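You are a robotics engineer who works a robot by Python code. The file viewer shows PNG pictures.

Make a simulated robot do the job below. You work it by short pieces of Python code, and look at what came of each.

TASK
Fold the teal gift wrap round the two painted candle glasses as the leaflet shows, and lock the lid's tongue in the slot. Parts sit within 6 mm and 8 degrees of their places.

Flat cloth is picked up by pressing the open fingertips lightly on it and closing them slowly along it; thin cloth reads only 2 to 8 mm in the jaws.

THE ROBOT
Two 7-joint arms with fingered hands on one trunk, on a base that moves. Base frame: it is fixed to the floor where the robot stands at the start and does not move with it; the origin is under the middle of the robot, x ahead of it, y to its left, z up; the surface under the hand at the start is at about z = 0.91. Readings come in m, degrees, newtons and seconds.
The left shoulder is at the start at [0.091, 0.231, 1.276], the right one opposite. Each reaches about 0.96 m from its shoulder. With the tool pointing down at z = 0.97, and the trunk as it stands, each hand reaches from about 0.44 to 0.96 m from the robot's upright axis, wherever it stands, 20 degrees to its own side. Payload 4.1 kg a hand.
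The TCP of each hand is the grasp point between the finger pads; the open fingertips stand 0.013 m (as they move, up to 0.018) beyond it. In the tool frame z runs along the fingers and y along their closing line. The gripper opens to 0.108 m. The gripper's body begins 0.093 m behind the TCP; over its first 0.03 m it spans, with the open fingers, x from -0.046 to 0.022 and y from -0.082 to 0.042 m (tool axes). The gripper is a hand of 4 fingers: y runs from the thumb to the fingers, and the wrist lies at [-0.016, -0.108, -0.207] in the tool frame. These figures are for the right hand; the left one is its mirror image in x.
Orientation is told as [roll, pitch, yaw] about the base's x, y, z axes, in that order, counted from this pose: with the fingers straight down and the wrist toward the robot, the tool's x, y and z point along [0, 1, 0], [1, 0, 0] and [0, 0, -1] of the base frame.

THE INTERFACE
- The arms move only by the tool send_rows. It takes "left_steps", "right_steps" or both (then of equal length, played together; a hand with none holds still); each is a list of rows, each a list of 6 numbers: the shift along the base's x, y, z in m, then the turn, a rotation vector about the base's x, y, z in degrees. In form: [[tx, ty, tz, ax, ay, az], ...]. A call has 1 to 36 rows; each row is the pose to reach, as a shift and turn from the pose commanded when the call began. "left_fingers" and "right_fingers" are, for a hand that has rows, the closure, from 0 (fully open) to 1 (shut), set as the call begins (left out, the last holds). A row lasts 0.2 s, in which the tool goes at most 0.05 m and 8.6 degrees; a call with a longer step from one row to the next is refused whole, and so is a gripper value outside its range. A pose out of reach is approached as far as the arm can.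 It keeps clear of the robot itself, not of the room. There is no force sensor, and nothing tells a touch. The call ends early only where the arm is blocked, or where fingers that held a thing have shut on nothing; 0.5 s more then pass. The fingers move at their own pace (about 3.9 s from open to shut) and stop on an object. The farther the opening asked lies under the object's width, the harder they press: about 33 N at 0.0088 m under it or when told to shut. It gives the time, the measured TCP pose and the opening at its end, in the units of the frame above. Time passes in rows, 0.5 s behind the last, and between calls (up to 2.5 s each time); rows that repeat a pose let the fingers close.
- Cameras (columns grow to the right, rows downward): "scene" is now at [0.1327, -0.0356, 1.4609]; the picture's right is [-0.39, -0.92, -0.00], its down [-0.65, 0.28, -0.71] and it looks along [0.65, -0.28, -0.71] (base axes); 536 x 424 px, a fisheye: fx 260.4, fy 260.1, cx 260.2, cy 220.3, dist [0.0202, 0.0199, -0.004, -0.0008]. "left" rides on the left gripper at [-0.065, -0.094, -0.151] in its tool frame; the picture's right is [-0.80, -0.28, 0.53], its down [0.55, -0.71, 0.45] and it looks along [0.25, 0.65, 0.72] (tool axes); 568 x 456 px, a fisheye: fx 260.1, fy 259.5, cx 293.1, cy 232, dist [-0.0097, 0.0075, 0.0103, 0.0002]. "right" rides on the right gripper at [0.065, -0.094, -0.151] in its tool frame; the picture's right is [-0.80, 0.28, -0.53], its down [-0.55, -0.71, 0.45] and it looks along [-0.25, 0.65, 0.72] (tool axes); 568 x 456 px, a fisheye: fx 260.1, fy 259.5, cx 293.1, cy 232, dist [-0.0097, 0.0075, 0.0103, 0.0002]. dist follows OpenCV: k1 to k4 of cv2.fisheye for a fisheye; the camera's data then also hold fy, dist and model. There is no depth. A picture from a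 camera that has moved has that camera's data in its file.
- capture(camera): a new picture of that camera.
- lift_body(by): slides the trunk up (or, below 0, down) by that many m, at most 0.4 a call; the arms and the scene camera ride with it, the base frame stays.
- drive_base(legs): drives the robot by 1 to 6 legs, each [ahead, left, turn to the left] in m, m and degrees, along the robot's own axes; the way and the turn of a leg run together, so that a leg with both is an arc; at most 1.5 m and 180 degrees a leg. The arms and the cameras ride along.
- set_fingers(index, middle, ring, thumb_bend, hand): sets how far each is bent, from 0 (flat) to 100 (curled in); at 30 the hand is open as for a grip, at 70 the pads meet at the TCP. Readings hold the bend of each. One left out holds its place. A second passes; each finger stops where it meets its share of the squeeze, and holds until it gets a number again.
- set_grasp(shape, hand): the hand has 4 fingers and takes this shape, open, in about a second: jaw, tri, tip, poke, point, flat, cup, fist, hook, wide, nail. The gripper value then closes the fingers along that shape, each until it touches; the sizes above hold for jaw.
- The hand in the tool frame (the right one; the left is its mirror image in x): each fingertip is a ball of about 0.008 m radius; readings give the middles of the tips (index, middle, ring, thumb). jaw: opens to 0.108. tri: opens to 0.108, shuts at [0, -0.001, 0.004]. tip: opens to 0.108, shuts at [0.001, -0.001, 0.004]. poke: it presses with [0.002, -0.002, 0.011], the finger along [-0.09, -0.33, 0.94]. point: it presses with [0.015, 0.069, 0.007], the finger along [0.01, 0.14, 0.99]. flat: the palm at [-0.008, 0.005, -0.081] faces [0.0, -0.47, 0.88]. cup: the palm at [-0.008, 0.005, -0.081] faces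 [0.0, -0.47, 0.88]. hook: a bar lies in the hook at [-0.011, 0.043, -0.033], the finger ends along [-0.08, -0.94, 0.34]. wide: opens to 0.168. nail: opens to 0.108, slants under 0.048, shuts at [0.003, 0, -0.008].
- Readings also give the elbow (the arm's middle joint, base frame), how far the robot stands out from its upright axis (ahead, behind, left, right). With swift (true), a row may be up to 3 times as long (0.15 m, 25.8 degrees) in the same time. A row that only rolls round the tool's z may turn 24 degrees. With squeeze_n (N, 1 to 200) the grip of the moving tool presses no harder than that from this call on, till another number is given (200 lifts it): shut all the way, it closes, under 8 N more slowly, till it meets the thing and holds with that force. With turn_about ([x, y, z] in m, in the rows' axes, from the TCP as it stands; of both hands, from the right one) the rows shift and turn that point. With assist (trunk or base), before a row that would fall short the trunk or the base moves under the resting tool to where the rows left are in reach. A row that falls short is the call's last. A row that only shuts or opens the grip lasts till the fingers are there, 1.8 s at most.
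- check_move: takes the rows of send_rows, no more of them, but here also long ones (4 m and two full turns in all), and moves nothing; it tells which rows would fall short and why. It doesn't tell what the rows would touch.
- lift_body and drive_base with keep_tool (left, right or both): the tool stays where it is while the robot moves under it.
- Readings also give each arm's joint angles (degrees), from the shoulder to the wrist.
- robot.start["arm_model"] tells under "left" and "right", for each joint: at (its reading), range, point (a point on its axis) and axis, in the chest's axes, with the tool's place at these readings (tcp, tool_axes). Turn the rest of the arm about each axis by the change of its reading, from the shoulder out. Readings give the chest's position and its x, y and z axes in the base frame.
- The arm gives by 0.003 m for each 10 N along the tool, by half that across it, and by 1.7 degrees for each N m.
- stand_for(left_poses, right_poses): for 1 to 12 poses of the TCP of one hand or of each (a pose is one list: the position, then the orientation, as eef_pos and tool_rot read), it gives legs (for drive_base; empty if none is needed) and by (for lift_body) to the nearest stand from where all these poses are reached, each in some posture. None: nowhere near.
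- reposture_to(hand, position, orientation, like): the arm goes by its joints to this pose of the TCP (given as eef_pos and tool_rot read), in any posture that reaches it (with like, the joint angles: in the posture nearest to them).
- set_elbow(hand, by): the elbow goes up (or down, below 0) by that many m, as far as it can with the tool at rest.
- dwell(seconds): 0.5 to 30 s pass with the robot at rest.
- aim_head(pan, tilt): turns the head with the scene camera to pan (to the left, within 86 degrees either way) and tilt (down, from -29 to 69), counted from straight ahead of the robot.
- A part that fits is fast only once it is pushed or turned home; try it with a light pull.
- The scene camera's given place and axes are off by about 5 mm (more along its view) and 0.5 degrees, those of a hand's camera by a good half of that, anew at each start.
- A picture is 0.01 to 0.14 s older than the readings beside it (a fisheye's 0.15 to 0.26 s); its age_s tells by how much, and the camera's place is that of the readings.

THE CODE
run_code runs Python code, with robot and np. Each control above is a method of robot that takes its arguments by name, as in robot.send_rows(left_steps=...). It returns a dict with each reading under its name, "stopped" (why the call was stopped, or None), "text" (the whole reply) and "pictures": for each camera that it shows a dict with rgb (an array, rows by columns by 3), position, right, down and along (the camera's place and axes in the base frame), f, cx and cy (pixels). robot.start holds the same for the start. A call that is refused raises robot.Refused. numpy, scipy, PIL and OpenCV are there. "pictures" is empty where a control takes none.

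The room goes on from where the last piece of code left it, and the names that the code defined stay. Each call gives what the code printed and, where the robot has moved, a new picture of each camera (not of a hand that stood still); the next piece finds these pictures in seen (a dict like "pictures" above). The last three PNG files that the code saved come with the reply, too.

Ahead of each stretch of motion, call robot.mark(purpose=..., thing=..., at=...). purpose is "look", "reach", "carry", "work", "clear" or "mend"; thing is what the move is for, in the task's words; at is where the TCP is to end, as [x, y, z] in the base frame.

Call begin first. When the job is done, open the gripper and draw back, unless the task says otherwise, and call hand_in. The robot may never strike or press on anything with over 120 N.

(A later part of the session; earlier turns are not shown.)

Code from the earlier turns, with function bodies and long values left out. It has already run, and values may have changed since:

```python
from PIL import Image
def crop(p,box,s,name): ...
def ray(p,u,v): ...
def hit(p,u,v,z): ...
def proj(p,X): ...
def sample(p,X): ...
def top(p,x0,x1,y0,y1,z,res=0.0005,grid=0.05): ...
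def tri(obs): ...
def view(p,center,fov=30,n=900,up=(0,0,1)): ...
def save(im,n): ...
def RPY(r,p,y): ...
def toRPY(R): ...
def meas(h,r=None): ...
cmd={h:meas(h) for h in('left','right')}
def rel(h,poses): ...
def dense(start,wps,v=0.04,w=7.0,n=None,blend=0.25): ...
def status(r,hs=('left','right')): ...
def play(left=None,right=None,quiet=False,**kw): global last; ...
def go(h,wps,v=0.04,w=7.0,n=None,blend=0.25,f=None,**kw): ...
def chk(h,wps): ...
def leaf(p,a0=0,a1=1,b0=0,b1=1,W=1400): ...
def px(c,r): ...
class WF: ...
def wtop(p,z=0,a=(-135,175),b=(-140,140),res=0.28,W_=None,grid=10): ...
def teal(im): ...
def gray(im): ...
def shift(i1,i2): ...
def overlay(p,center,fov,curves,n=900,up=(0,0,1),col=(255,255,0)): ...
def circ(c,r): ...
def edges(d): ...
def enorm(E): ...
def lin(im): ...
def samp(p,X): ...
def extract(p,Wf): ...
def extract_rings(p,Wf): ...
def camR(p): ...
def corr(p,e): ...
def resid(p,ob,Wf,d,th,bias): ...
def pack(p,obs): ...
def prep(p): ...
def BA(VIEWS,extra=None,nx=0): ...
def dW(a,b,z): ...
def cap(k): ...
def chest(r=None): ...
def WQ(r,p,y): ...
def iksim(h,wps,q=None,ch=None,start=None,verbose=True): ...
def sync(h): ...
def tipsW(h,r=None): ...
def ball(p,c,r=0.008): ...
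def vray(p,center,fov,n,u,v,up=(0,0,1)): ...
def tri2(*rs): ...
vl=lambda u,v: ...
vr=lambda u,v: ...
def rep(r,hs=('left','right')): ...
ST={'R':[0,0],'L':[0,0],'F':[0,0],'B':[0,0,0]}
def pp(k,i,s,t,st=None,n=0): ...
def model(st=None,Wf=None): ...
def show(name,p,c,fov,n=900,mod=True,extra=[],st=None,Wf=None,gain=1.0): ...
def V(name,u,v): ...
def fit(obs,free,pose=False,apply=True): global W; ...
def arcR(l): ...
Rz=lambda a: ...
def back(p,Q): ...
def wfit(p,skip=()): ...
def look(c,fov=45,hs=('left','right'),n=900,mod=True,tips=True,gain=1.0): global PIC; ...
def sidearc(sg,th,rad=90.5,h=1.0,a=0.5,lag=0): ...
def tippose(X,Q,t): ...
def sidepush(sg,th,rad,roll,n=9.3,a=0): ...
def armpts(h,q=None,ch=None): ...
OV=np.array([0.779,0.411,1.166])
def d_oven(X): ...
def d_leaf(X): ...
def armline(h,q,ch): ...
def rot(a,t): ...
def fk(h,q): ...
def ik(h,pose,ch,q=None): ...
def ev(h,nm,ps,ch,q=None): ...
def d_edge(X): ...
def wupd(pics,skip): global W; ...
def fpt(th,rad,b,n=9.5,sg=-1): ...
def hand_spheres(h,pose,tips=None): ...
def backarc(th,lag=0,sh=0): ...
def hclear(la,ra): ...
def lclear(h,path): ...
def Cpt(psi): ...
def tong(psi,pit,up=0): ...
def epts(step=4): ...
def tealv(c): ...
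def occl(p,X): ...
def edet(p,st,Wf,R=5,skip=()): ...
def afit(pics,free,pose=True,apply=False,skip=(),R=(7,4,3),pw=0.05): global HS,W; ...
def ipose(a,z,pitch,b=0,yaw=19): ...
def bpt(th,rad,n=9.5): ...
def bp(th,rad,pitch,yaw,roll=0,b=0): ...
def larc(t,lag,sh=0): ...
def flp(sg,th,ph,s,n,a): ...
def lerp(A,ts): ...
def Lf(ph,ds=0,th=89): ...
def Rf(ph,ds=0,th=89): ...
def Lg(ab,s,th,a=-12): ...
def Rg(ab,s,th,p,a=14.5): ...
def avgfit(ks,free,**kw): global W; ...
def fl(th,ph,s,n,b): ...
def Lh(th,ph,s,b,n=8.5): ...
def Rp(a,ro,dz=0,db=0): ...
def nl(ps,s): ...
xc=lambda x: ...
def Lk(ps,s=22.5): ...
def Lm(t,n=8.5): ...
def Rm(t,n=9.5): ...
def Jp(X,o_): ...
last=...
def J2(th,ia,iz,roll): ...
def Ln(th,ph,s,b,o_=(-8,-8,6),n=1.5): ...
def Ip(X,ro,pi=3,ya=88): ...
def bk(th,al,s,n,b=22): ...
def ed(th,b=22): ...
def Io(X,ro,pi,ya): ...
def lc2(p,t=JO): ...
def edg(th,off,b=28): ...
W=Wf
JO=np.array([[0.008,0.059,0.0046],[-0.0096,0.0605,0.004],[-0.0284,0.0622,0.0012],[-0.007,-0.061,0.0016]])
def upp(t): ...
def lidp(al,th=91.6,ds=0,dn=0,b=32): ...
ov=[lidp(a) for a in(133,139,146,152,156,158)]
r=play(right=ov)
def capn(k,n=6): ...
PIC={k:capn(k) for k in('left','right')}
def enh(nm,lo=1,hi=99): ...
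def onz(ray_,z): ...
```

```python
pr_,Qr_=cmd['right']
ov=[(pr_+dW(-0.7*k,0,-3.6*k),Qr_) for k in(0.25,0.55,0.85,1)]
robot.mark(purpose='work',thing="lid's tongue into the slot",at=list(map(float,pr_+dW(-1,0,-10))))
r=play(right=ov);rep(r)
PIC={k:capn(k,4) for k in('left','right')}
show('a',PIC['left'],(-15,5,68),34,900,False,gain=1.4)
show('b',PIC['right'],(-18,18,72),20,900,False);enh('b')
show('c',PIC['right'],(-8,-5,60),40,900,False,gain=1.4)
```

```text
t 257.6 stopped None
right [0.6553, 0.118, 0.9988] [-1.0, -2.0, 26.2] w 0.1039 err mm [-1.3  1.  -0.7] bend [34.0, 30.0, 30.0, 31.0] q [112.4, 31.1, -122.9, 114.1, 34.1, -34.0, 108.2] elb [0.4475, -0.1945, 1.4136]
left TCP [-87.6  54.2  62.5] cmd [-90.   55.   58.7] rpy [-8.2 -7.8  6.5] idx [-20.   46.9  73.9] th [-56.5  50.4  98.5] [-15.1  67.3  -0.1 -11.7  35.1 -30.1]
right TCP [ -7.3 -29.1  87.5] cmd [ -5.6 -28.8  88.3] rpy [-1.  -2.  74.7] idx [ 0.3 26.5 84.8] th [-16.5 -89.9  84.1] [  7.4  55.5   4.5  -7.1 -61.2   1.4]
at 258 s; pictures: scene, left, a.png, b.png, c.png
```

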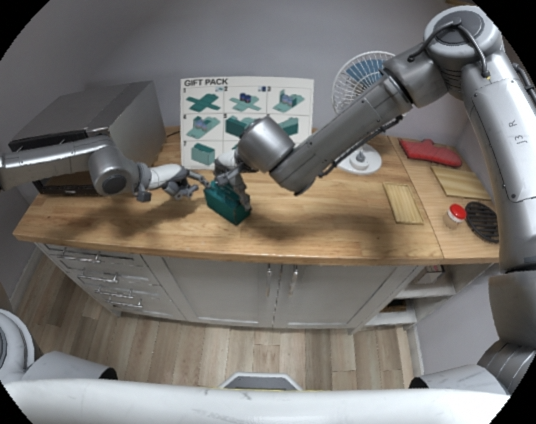

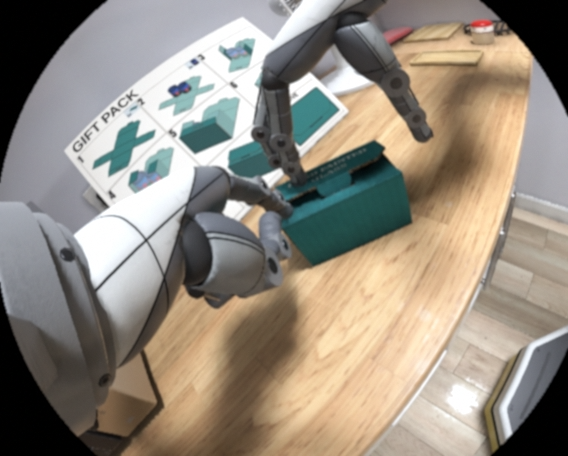

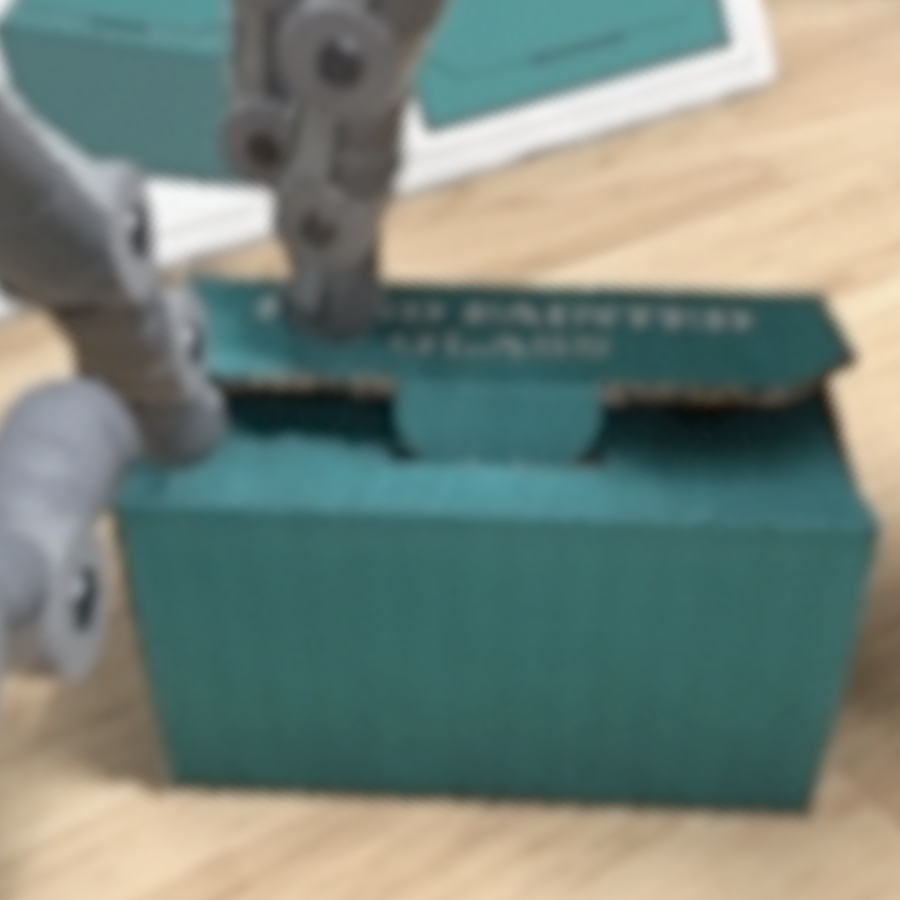

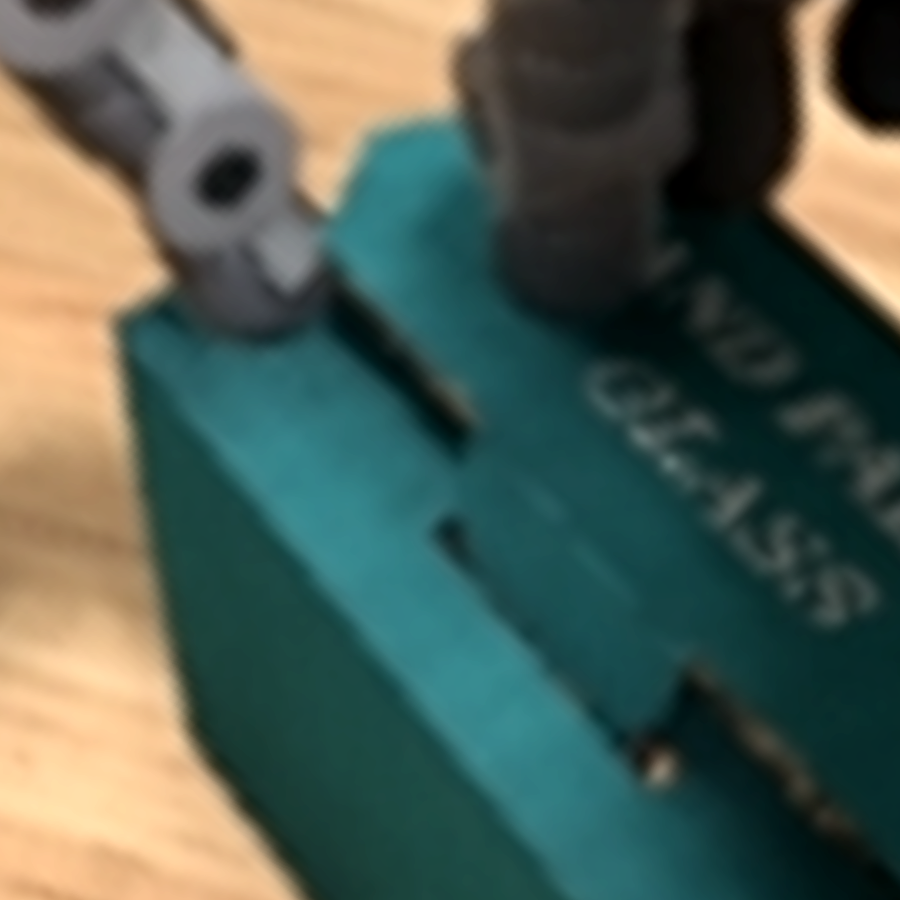

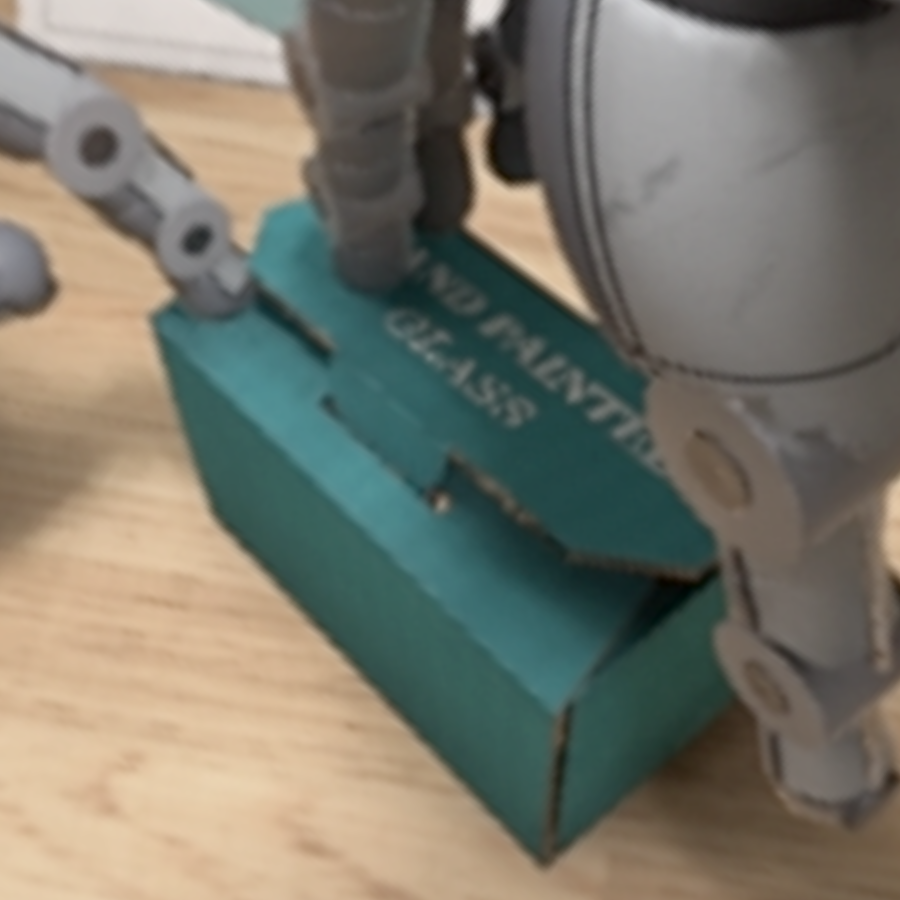

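```python
pr_,Qr_=cmd['right']
ov=[(pr_+dW(-0.5*k,0,-3.2*k),Qr_) for k in(0.3,0.7,1)]
r=play(right=ov);rep(r)
def three():
    global PIC
    PIC={k:capn(k,4) for k in('left','right')}
    show('a',PIC['left'],(-15,5,68),34,900,False,gain=1.4)
    show('b',PIC['right'],(-18,18,72),20,900,False);enh('b')
    show('c',PIC['right'],(-8,-5,60),40,900,False,gain=1.4)
three()
```

```text
t 258.7 stopped None
right [0.6556, 0.1176, 0.9986] [-1.1, -2.4, 26.1] w 0.1056 err mm [-0.7  0.3  2.3] bend [34.0, 30.0, 30.0, 31.0] q [111.7, 31.2, -122.5, 114.1, 33.2, -34.5, 108.5] elb [0.4527, -0.1953, 1.4107]
left TCP [-87.9  54.   62.5] cmd [-90.   55.   58.7] rpy [-8.1 -7.8  6.5] idx [-20.7  47.4  73. ] th [-56.8  50.2  98.5] [-14.3  66.8   0.6 -11.7  35.1 -30.1]
right TCP [ -6.8 -29.1  87.3] cmd [ -6.1 -28.8  85.1] rpy [-1.1 -2.4 74.6] idx [-0.  25.5 83. ] th [-16.1 -89.9  83.5] [  8.1  54.2   6.5  -7.1 -61.2   1.4]
at 259 s; pictures: scene, a.png, b.png, c.png
```

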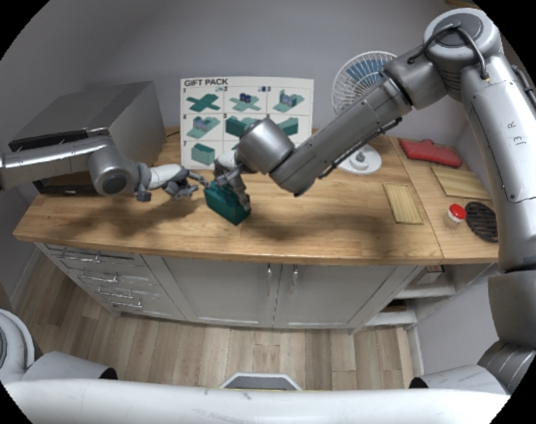

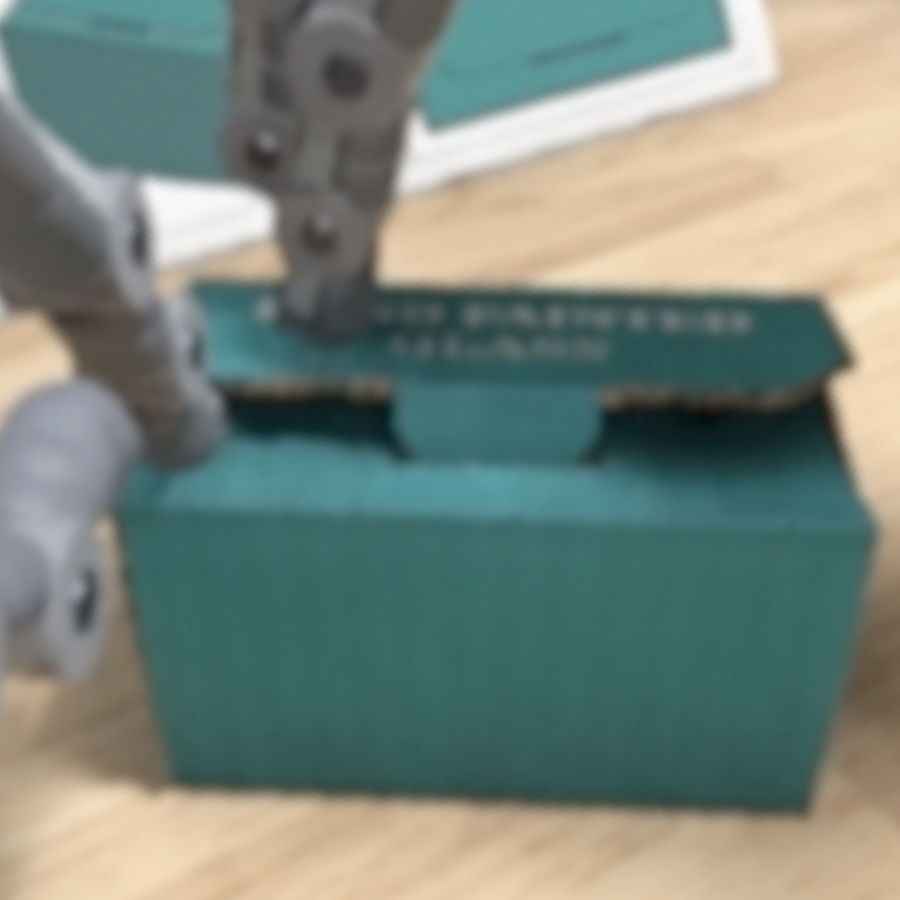

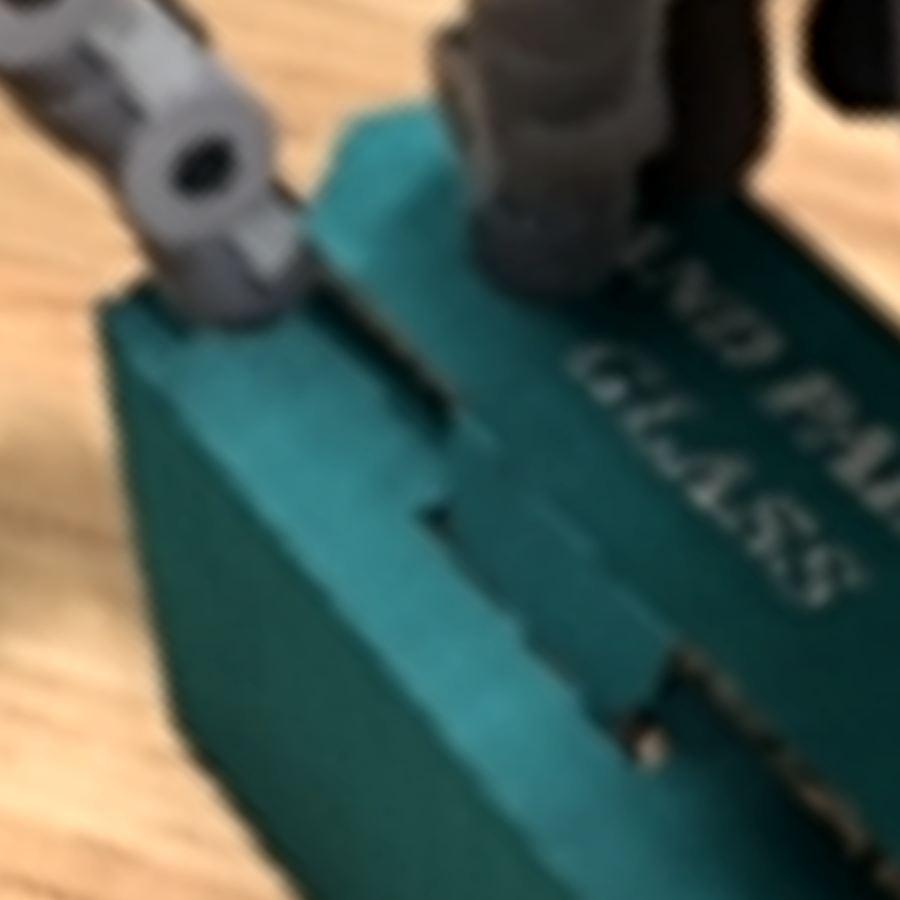

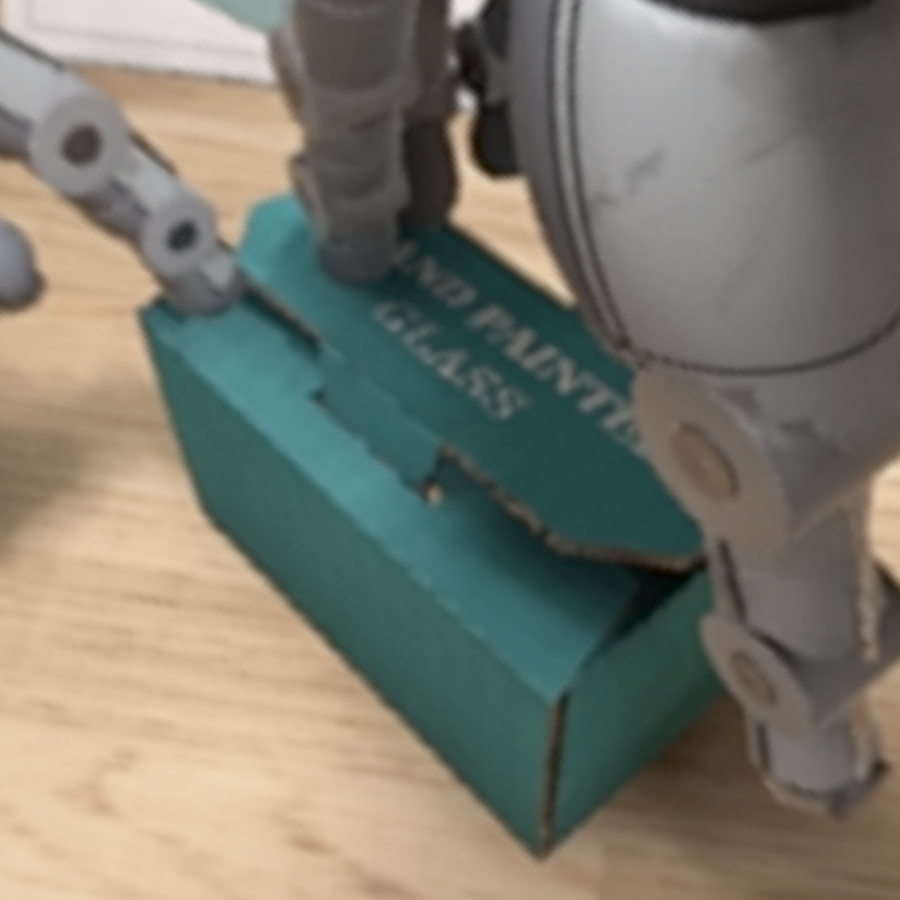

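```python
PIC={k:capn(k,8) for k in('left','right')}
show('a',PIC['left'],(-18,20,73),22,900,False);enh('a')
show('b',PIC['right'],(-19,0,73),12,900,False);enh('b')
show('c',PIC['right'],(-18,42,76),11,900,False);enh('c')
```

```text
at 259 s; pictures: a.png, b.png, c.png
```

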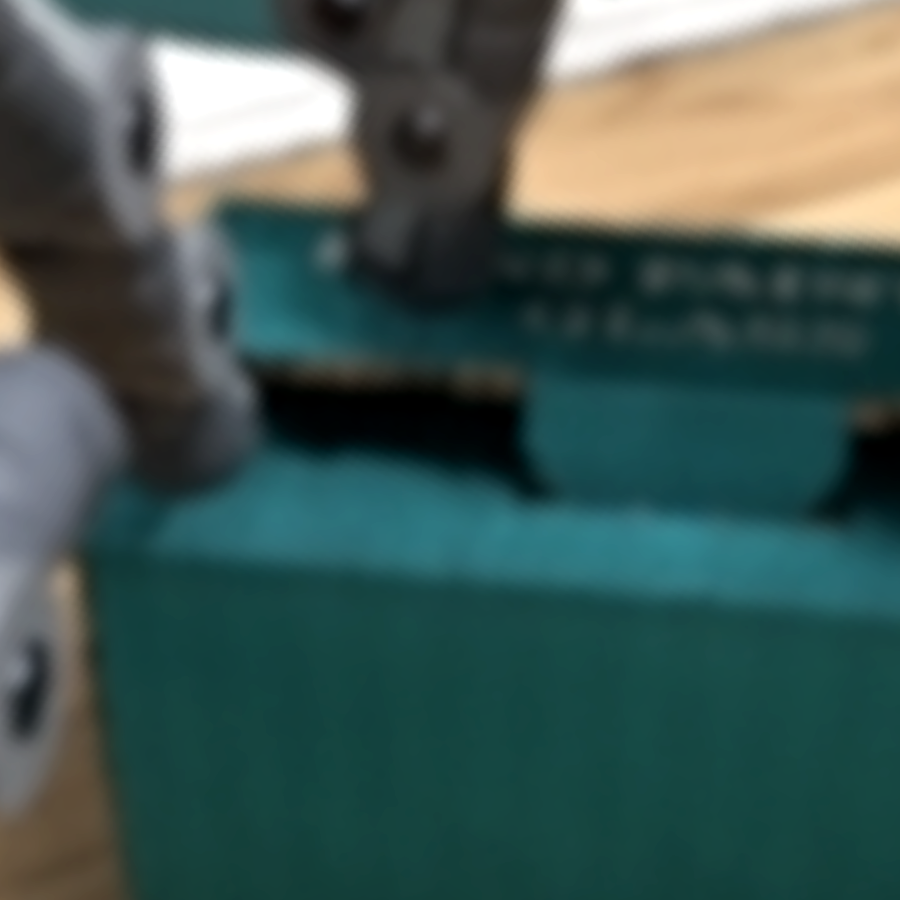

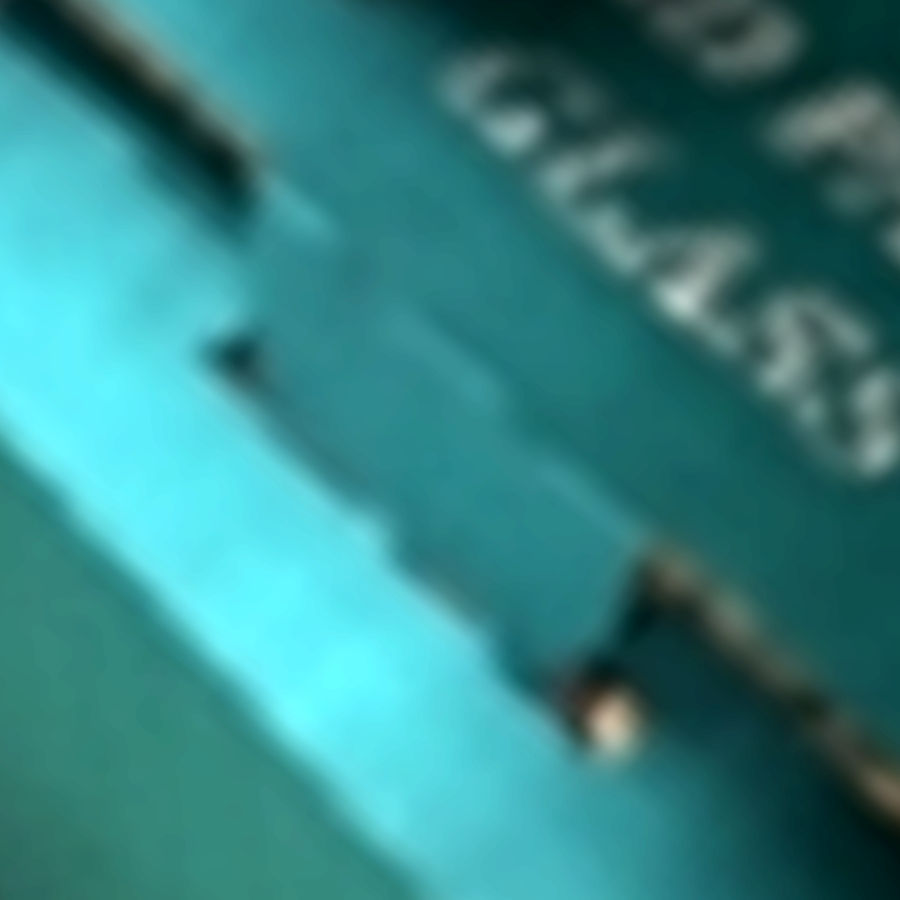

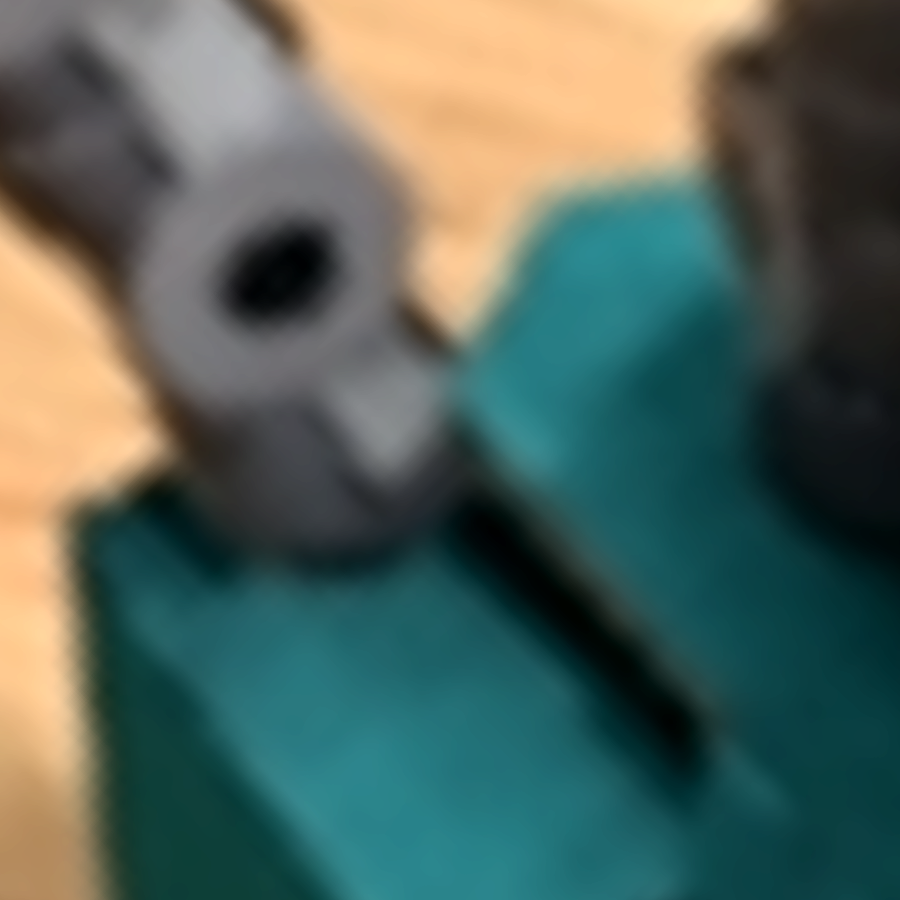

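```python
pl_,Ql_=cmd['left'];PTl=np.array([-0.015,0.0675,0.0002])
cp=pl_+Ql_@PTl+[0,0,-0.0078]
def lroll(ro,pi,d):
    Qn=WQ(ro,pi,6);return (cp+dW(*d)+Qn@Ql_.T@(pl_-cp),Qn)
ch=chest();q0=np.array(last['left_joint angles'])
ln,_=armline('left',q0,ch);print('now',d_oven(ln).min(),OV)
for o in[(-8,-6,(0,0,0)),(-18,-10,(-1,0,0)),(-16,-10,(-1,0,0)),(-16,-6,(-1,0,0)),(-16,-10,(-12,8,10)),(-10,-8,(-50,10,40))]:
    ps=lroll(*o);ev('left',o,ps,ch,q0);c,rr=hand_spheres('left',ps);print('     ',W.inv(ps[0]+ps[1]@PTl).round(1),(d_oven(c)-rr).min().round(3),(W.inv(c)[:,2]-rr*1000).min().round())
chk('left',[lroll(-17,-10,(-1,0,0))]);
```

```text
now 0.13315022178584096 [0.779 0.411 1.166]
   l (-8, -6, (0, 0, 0)) [  66.   76.  -78.  109. -102.   30. -156.] e0.000 marg 16 oven 0.13 leaf 0.34 trunk 0.55 [0.46 0.64 1.27]
      [-21.8  47.6  67.6] 0.137 58.0
   l (-18, -10, (-1, 0, 0)) [  58.   77.  -78.  105.  -74.   19. -183.] e0.000 marg -11 oven 0.12 leaf 0.32 trunk 0.58 [0.45 0.65 1.24]
      [-23.5  48.9  67.5] 0.116 58.0
   l (-16, -10, (-1, 0, 0)) [  60.   77.  -78.  105.  -81.   20. -177.] e0.000 marg -5 oven 0.12 leaf 0.33 trunk 0.58 [0.45 0.65 1.25]
      [-23.4  48.7  67.5] 0.12 58.0
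   l (-16, -6, (-1, 0, 0)) [  62.   77.  -78.  105.  -81.   25. -174.] e0.000 marg -2 oven 0.11 leaf 0.33 trunk 0.58 [0.46 0.65 1.25]
      [-22.9  48.7  67.5] 0.118 58.0
   l (-16, -10, (-12, 8, 10)) [  59.   80.  -78.  106.  -76.   20. -181.] e0.000 marg -9 oven 0.12 leaf 0.34 trunk 0.58 [0.44 0.66 1.25]
      [-34.4  56.7  77.5] 0.114 68.0
   l (-10, -8, (-50, 10, 40)) [  65.   87.  -78.  114.  -88.   25. -168.] e0.000 marg 4 oven 0.16 leaf 0.39 trunk 0.55 [0.41 0.68 1.3 ]
      [-72.1  57.9 107.6] 0.127 98.0
every row is in reach
left fingertips at the last pose, as now bent (base frame): [[0.704, 0.183, 0.978], [0.671, 0.269, 1.015], [0.679, 0.284, 1.016], [0.684, 0.215, 0.999]]
at 259 s; pictures: scene
```

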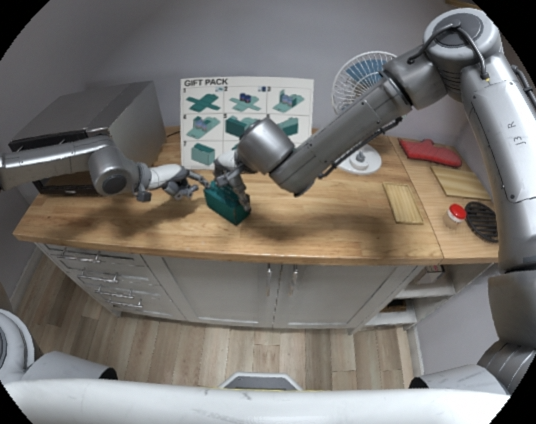

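```python
pl_,Ql_=cmd['left']
r=play(left=[(pl_+dW(-1.7*k,0.3*k,0.7*k),Ql_) for k in(0.35,0.7,1)]);rep(r);three()
```

```text
t 259.8 stopped None
left [0.6638, 0.2361, 0.9727] [-8.0, -7.6, -42.1] w 0.1039 err mm [ 1.2 -1.   2.1] bend [28.0, 99.0, 100.0, 99.0] q [71.9, 78.2, -85.2, 111.1, -104.5, 25.5, -150.5] elb [0.4608, 0.6369, 1.2882]
left TCP [-90.1  55.5  61.4] cmd [-91.7  55.3  59.4] rpy [-8.  -7.6  6.4] idx [-22.9  48.3  71.4] th [-58.9  51.5  97.2] [-14.7  66.7   0.9 -11.7  35.1 -30.1]
right TCP [ -7.8 -28.4  84.6] cmd [ -6.1 -28.8  85.1] rpy [-1.  -2.  74.9] idx [-0.4 33.7 81.9] th [-16.8 -89.2  81.2] [  9.1  61.7   4.7  -7.1 -61.2   1.4]
at 260 s; pictures: scene, left, a.png, b.png, c.png
```

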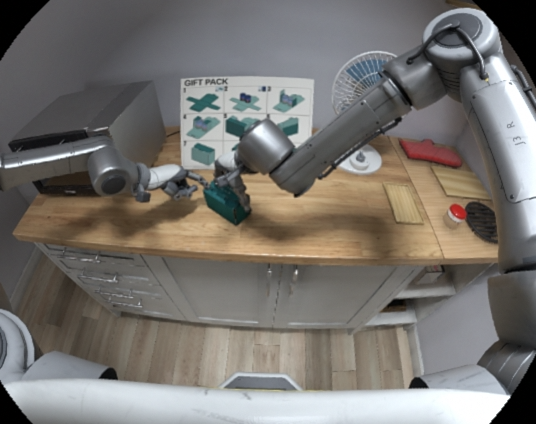

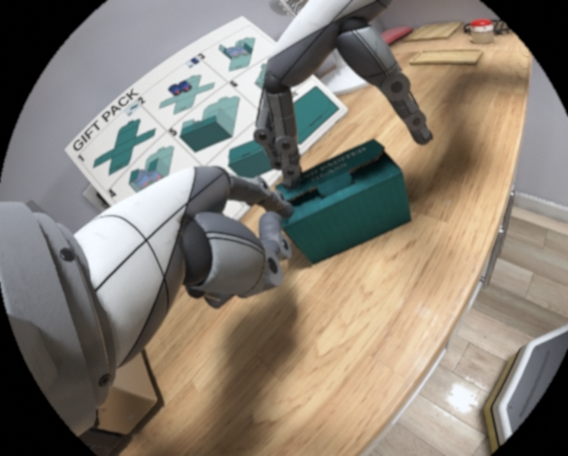

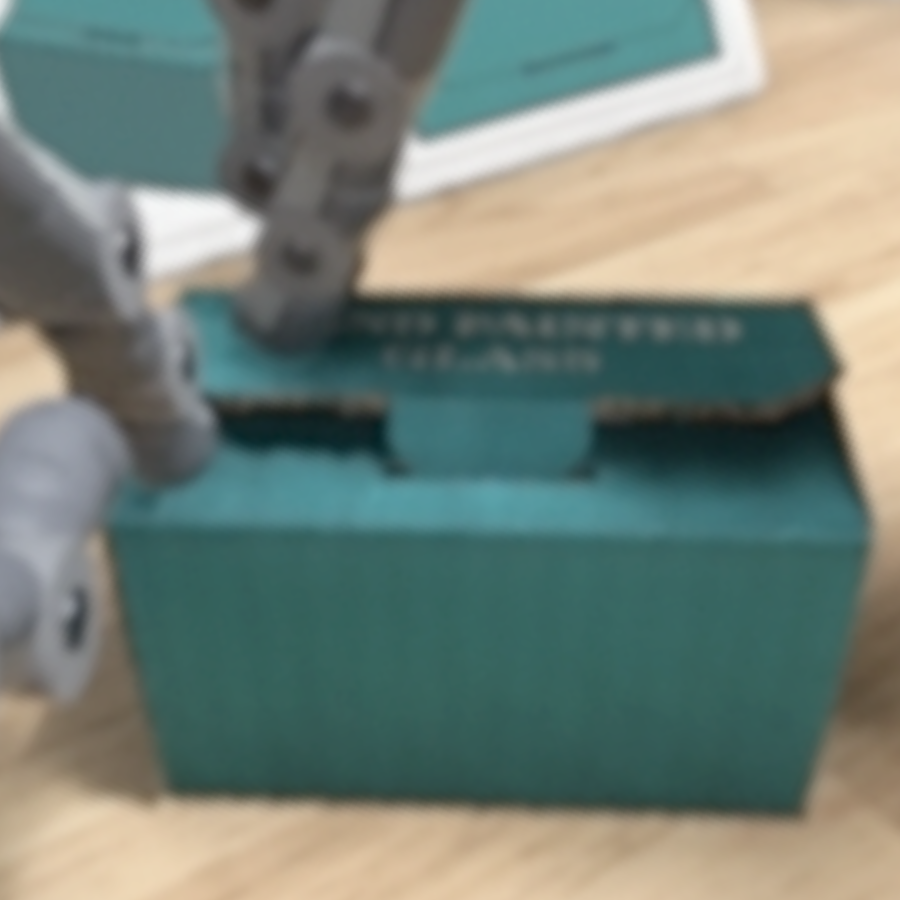

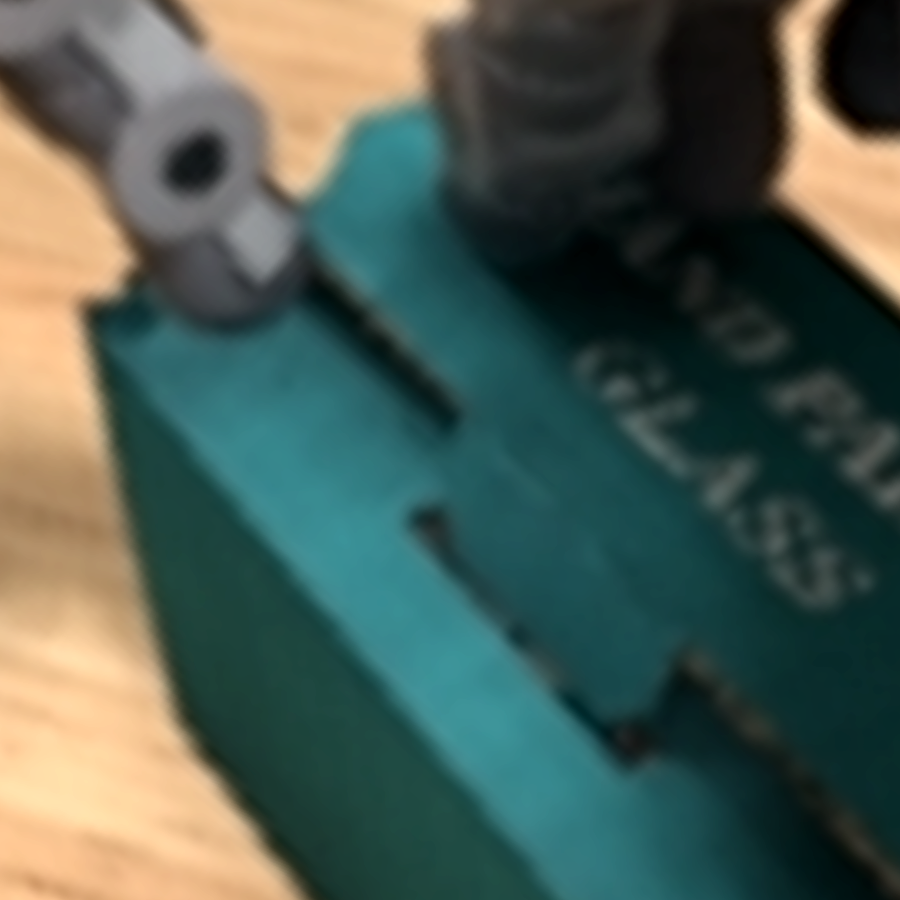

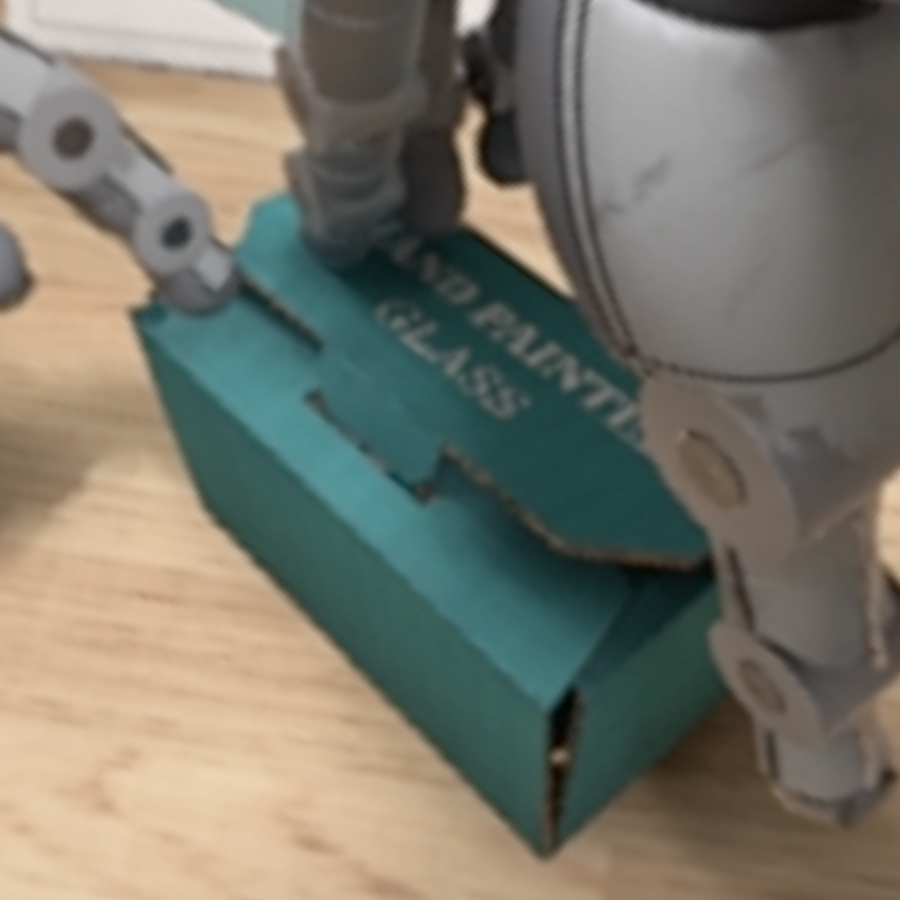

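```python
pr_,Qr_=cmd['right']
ov=[(pr_+dW(-0.5*k,-1.0*k,-3.0*k),Qr_) for k in(0.3,0.7,1)]
r=play(right=ov);rep(r);three()
```

```text
t 261.1 stopped None
right [0.6547, 0.1194, 0.9943] [-1.2, -2.3, 26.2] w 0.1031 err mm [-0.5  2.3  1. ] bend [30.0, 30.0, 30.0, 31.0] q [111.2, 31.0, -122.5, 114.1, 32.7, -35.0, 108.6] elb [0.4505, -0.1961, 1.4053]
left TCP [-90.2  55.   61.6] cmd [-91.7  55.3  59.4] rpy [-8.  -7.6  6.4] idx [-23.1  47.8  71.6] th [-59.   51.1  97.4] [-14.7  66.7   0.9 -11.7  35.1 -30.1]
right TCP [ -8.7 -28.6  83. ] cmd [ -6.6 -29.8  82.1] rpy [-1.2 -2.3 74.7] idx [-0.5 34.6 82.1] th [-17.9 -89.5  79.3] [  8.8  63.1   3.3  -7.1 -61.2   1.4]
at 261 s; pictures: scene, left, a.png, b.png, c.png
```

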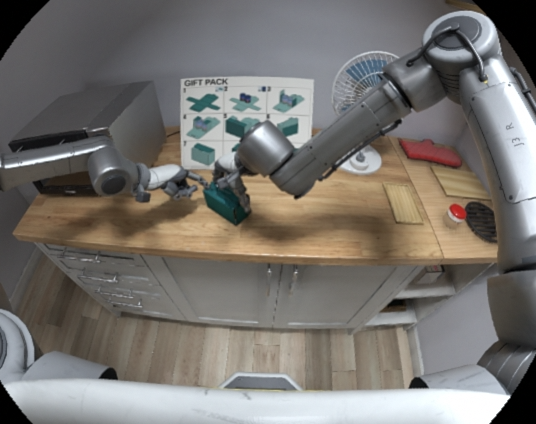

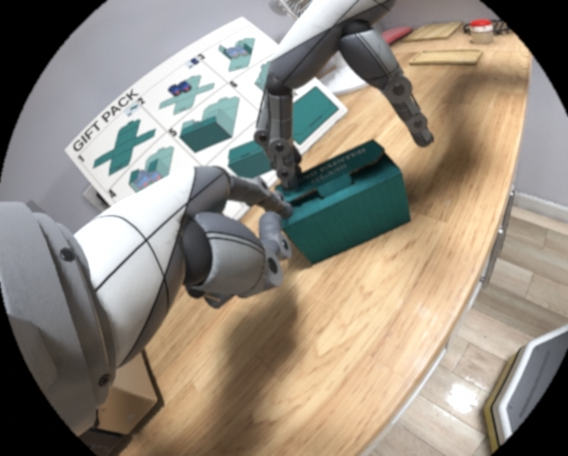

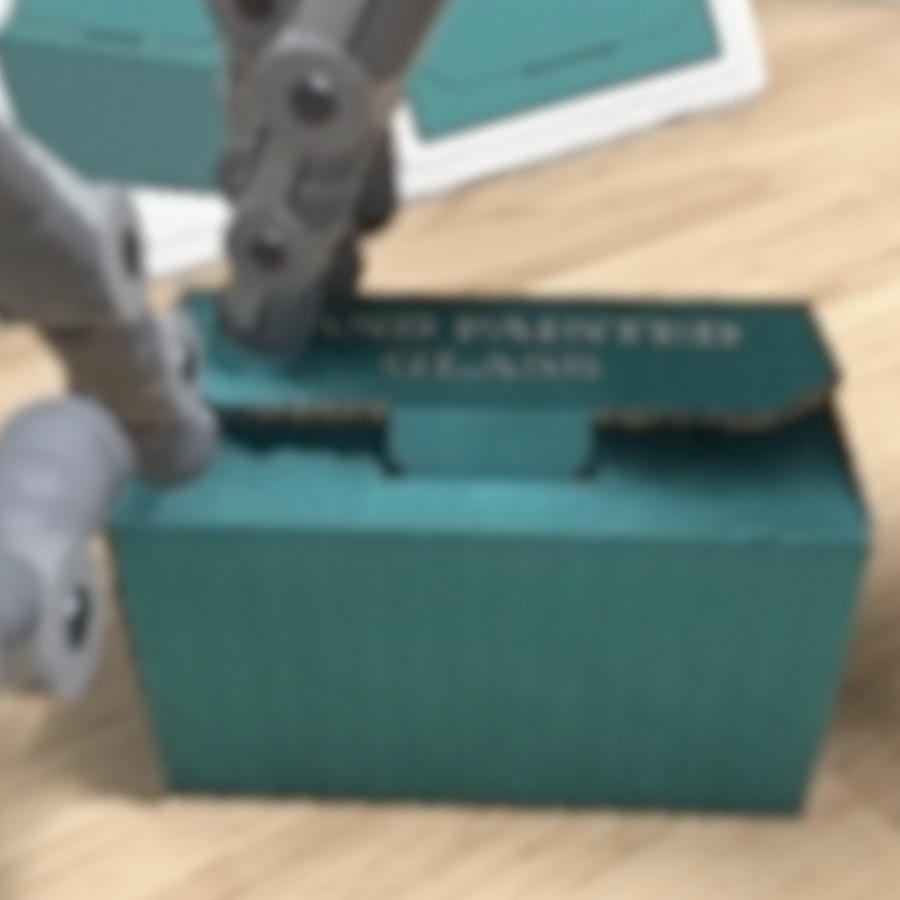

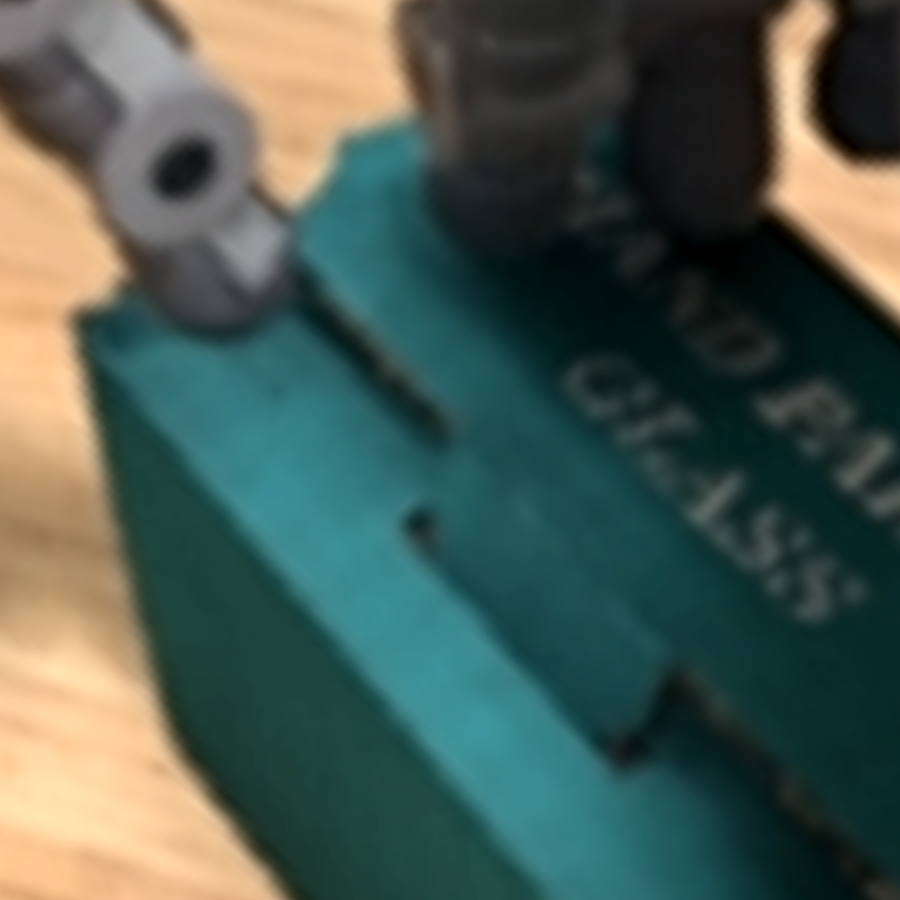

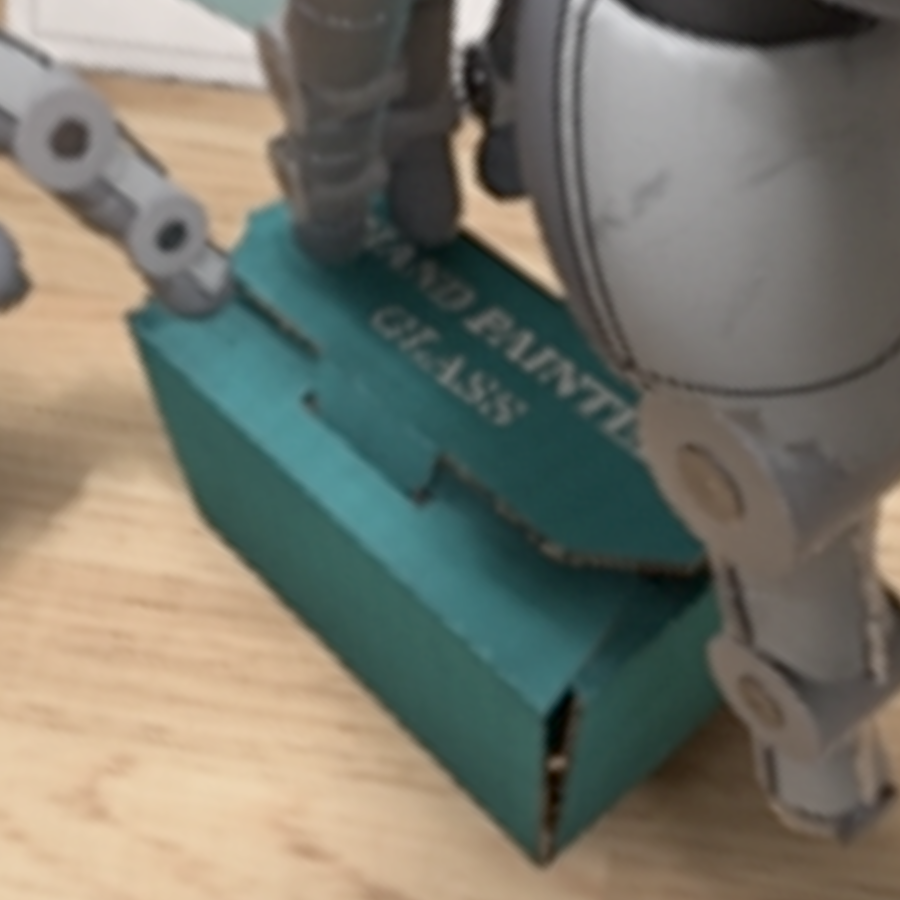

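```python
pl_,Ql_=cmd['left'];pr_,Qr_=cmd['right']
Lp=[(pl_+dW(*d),Ql_) for d in[(0,0.7,1.2),(-0.2,2,2.4),(-0.5,4,3.8),(-1.5,7,5.5),(-4,11,8),(-9,15,12),(-15,18,16),(-19,19,18)]]
X0=W.inv(pr_+Qr_@JO[0]);r0=toRPY(W.R.T@Qr_);print(X0,r0)
Rp_=[Io(X0+np.array([-2.5,0,-3.0])*k,r0[0]-7*k,r0[1],r0[2]) for k in(0,0,0.1,0.25,0.45,0.68,0.88,1)]
c=robot.check_move(left_steps=rel('left',Lp),right_steps=rel('right',Rp_));print(c['text'][:200])
ev('left','end',Lp[-1],chest(),last['left_joint angles']);ev('right','end',Rp_[-1],chest(),last['right_joint angles'])
if 'every row' in c['text']:
    robot.mark(purpose='work',thing="lid's tongue into the slot",at=list(map(float,Rp_[-1][0])))
    r=play(left=Lp,right=Rp_);rep(r);three();print(W.inv(tipsW('right')).round(1))
```

```text
[ 0.7597 31.     79.7866] [-1.2329 -1.8082 74.7123]
every row is in reach
left fingertips at the last pose, as now bent (base frame): [[0.704, 0.208, 0.997], [0.667, 0.287, 1.045], [0.675, 0.302, 1.05], [0.683, 0.237, 1.021]]
right fingertips at the la
   l end            [  66.   81.  -78.  110.  -94.   29. -163.] e0.000 marg 9 oven 0.13 leaf 0.35 trunk 0.56 [0.44 0.66 1.28]
   r end            [ 113.   28. -122.  114.   37.  -41.  105.] e0.000 marg 25 oven 0.38 leaf 0.35 trunk 0.46 [ 0.45 -0.17  1.41]
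t 263.2 stopped None
left [0.664, 0.2645, 0.9872] [-7.8, -6.5, -41.9] w 0.1039 err mm [-0.3  0.5 -1.4] bend [28.0, 99.0, 100.0, 99.0] q [71.9, 82.3, -85.8, 110.9, -95.1, 25.3, -160.7] elb [0.4436, 0.6526, 1.3023]
right [0.6552, 0.1218, 0.993] [-8.3, -2.9, 26.1] w 0.1038 err mm [1.9 2.4 1.6] bend [33.0, 30.0, 30.0, 31.0] q [114.2, 27.3, -123.9, 115.3, 34.1, -41.5, 108.7] elb [0.4557, -0.1646, 1.4184]
left TCP [-111.3   74.4   75.9] cmd [-110.7   74.3   77.4] rpy [-7.8 -6.5  6.6] idx [-43.9  67.5  84.6] th [-79.3  70.6 111.1] [-14.7  66.7   0.9 -11.7  35.1 -30.1]
right TCP [-10.2 -26.7  81.7] cmd [ -9.7 -29.7  80.1] rpy [-8.3 -2.9 74.6] idx [-2.6 29.8 78.9] th [-19.4 -87.5  78.3] [  8.4  56.2   4.5  -7.1 -61.2   1.4]
[[ -2.6  29.8  78.9]
 [ 16.7  30.   82.4]
 [ 33.6  25.6  87.3]
 [-19.4 -87.5  78.3]]
at 263 s; pictures: scene, right, left, a.png, b.png, c.png
```

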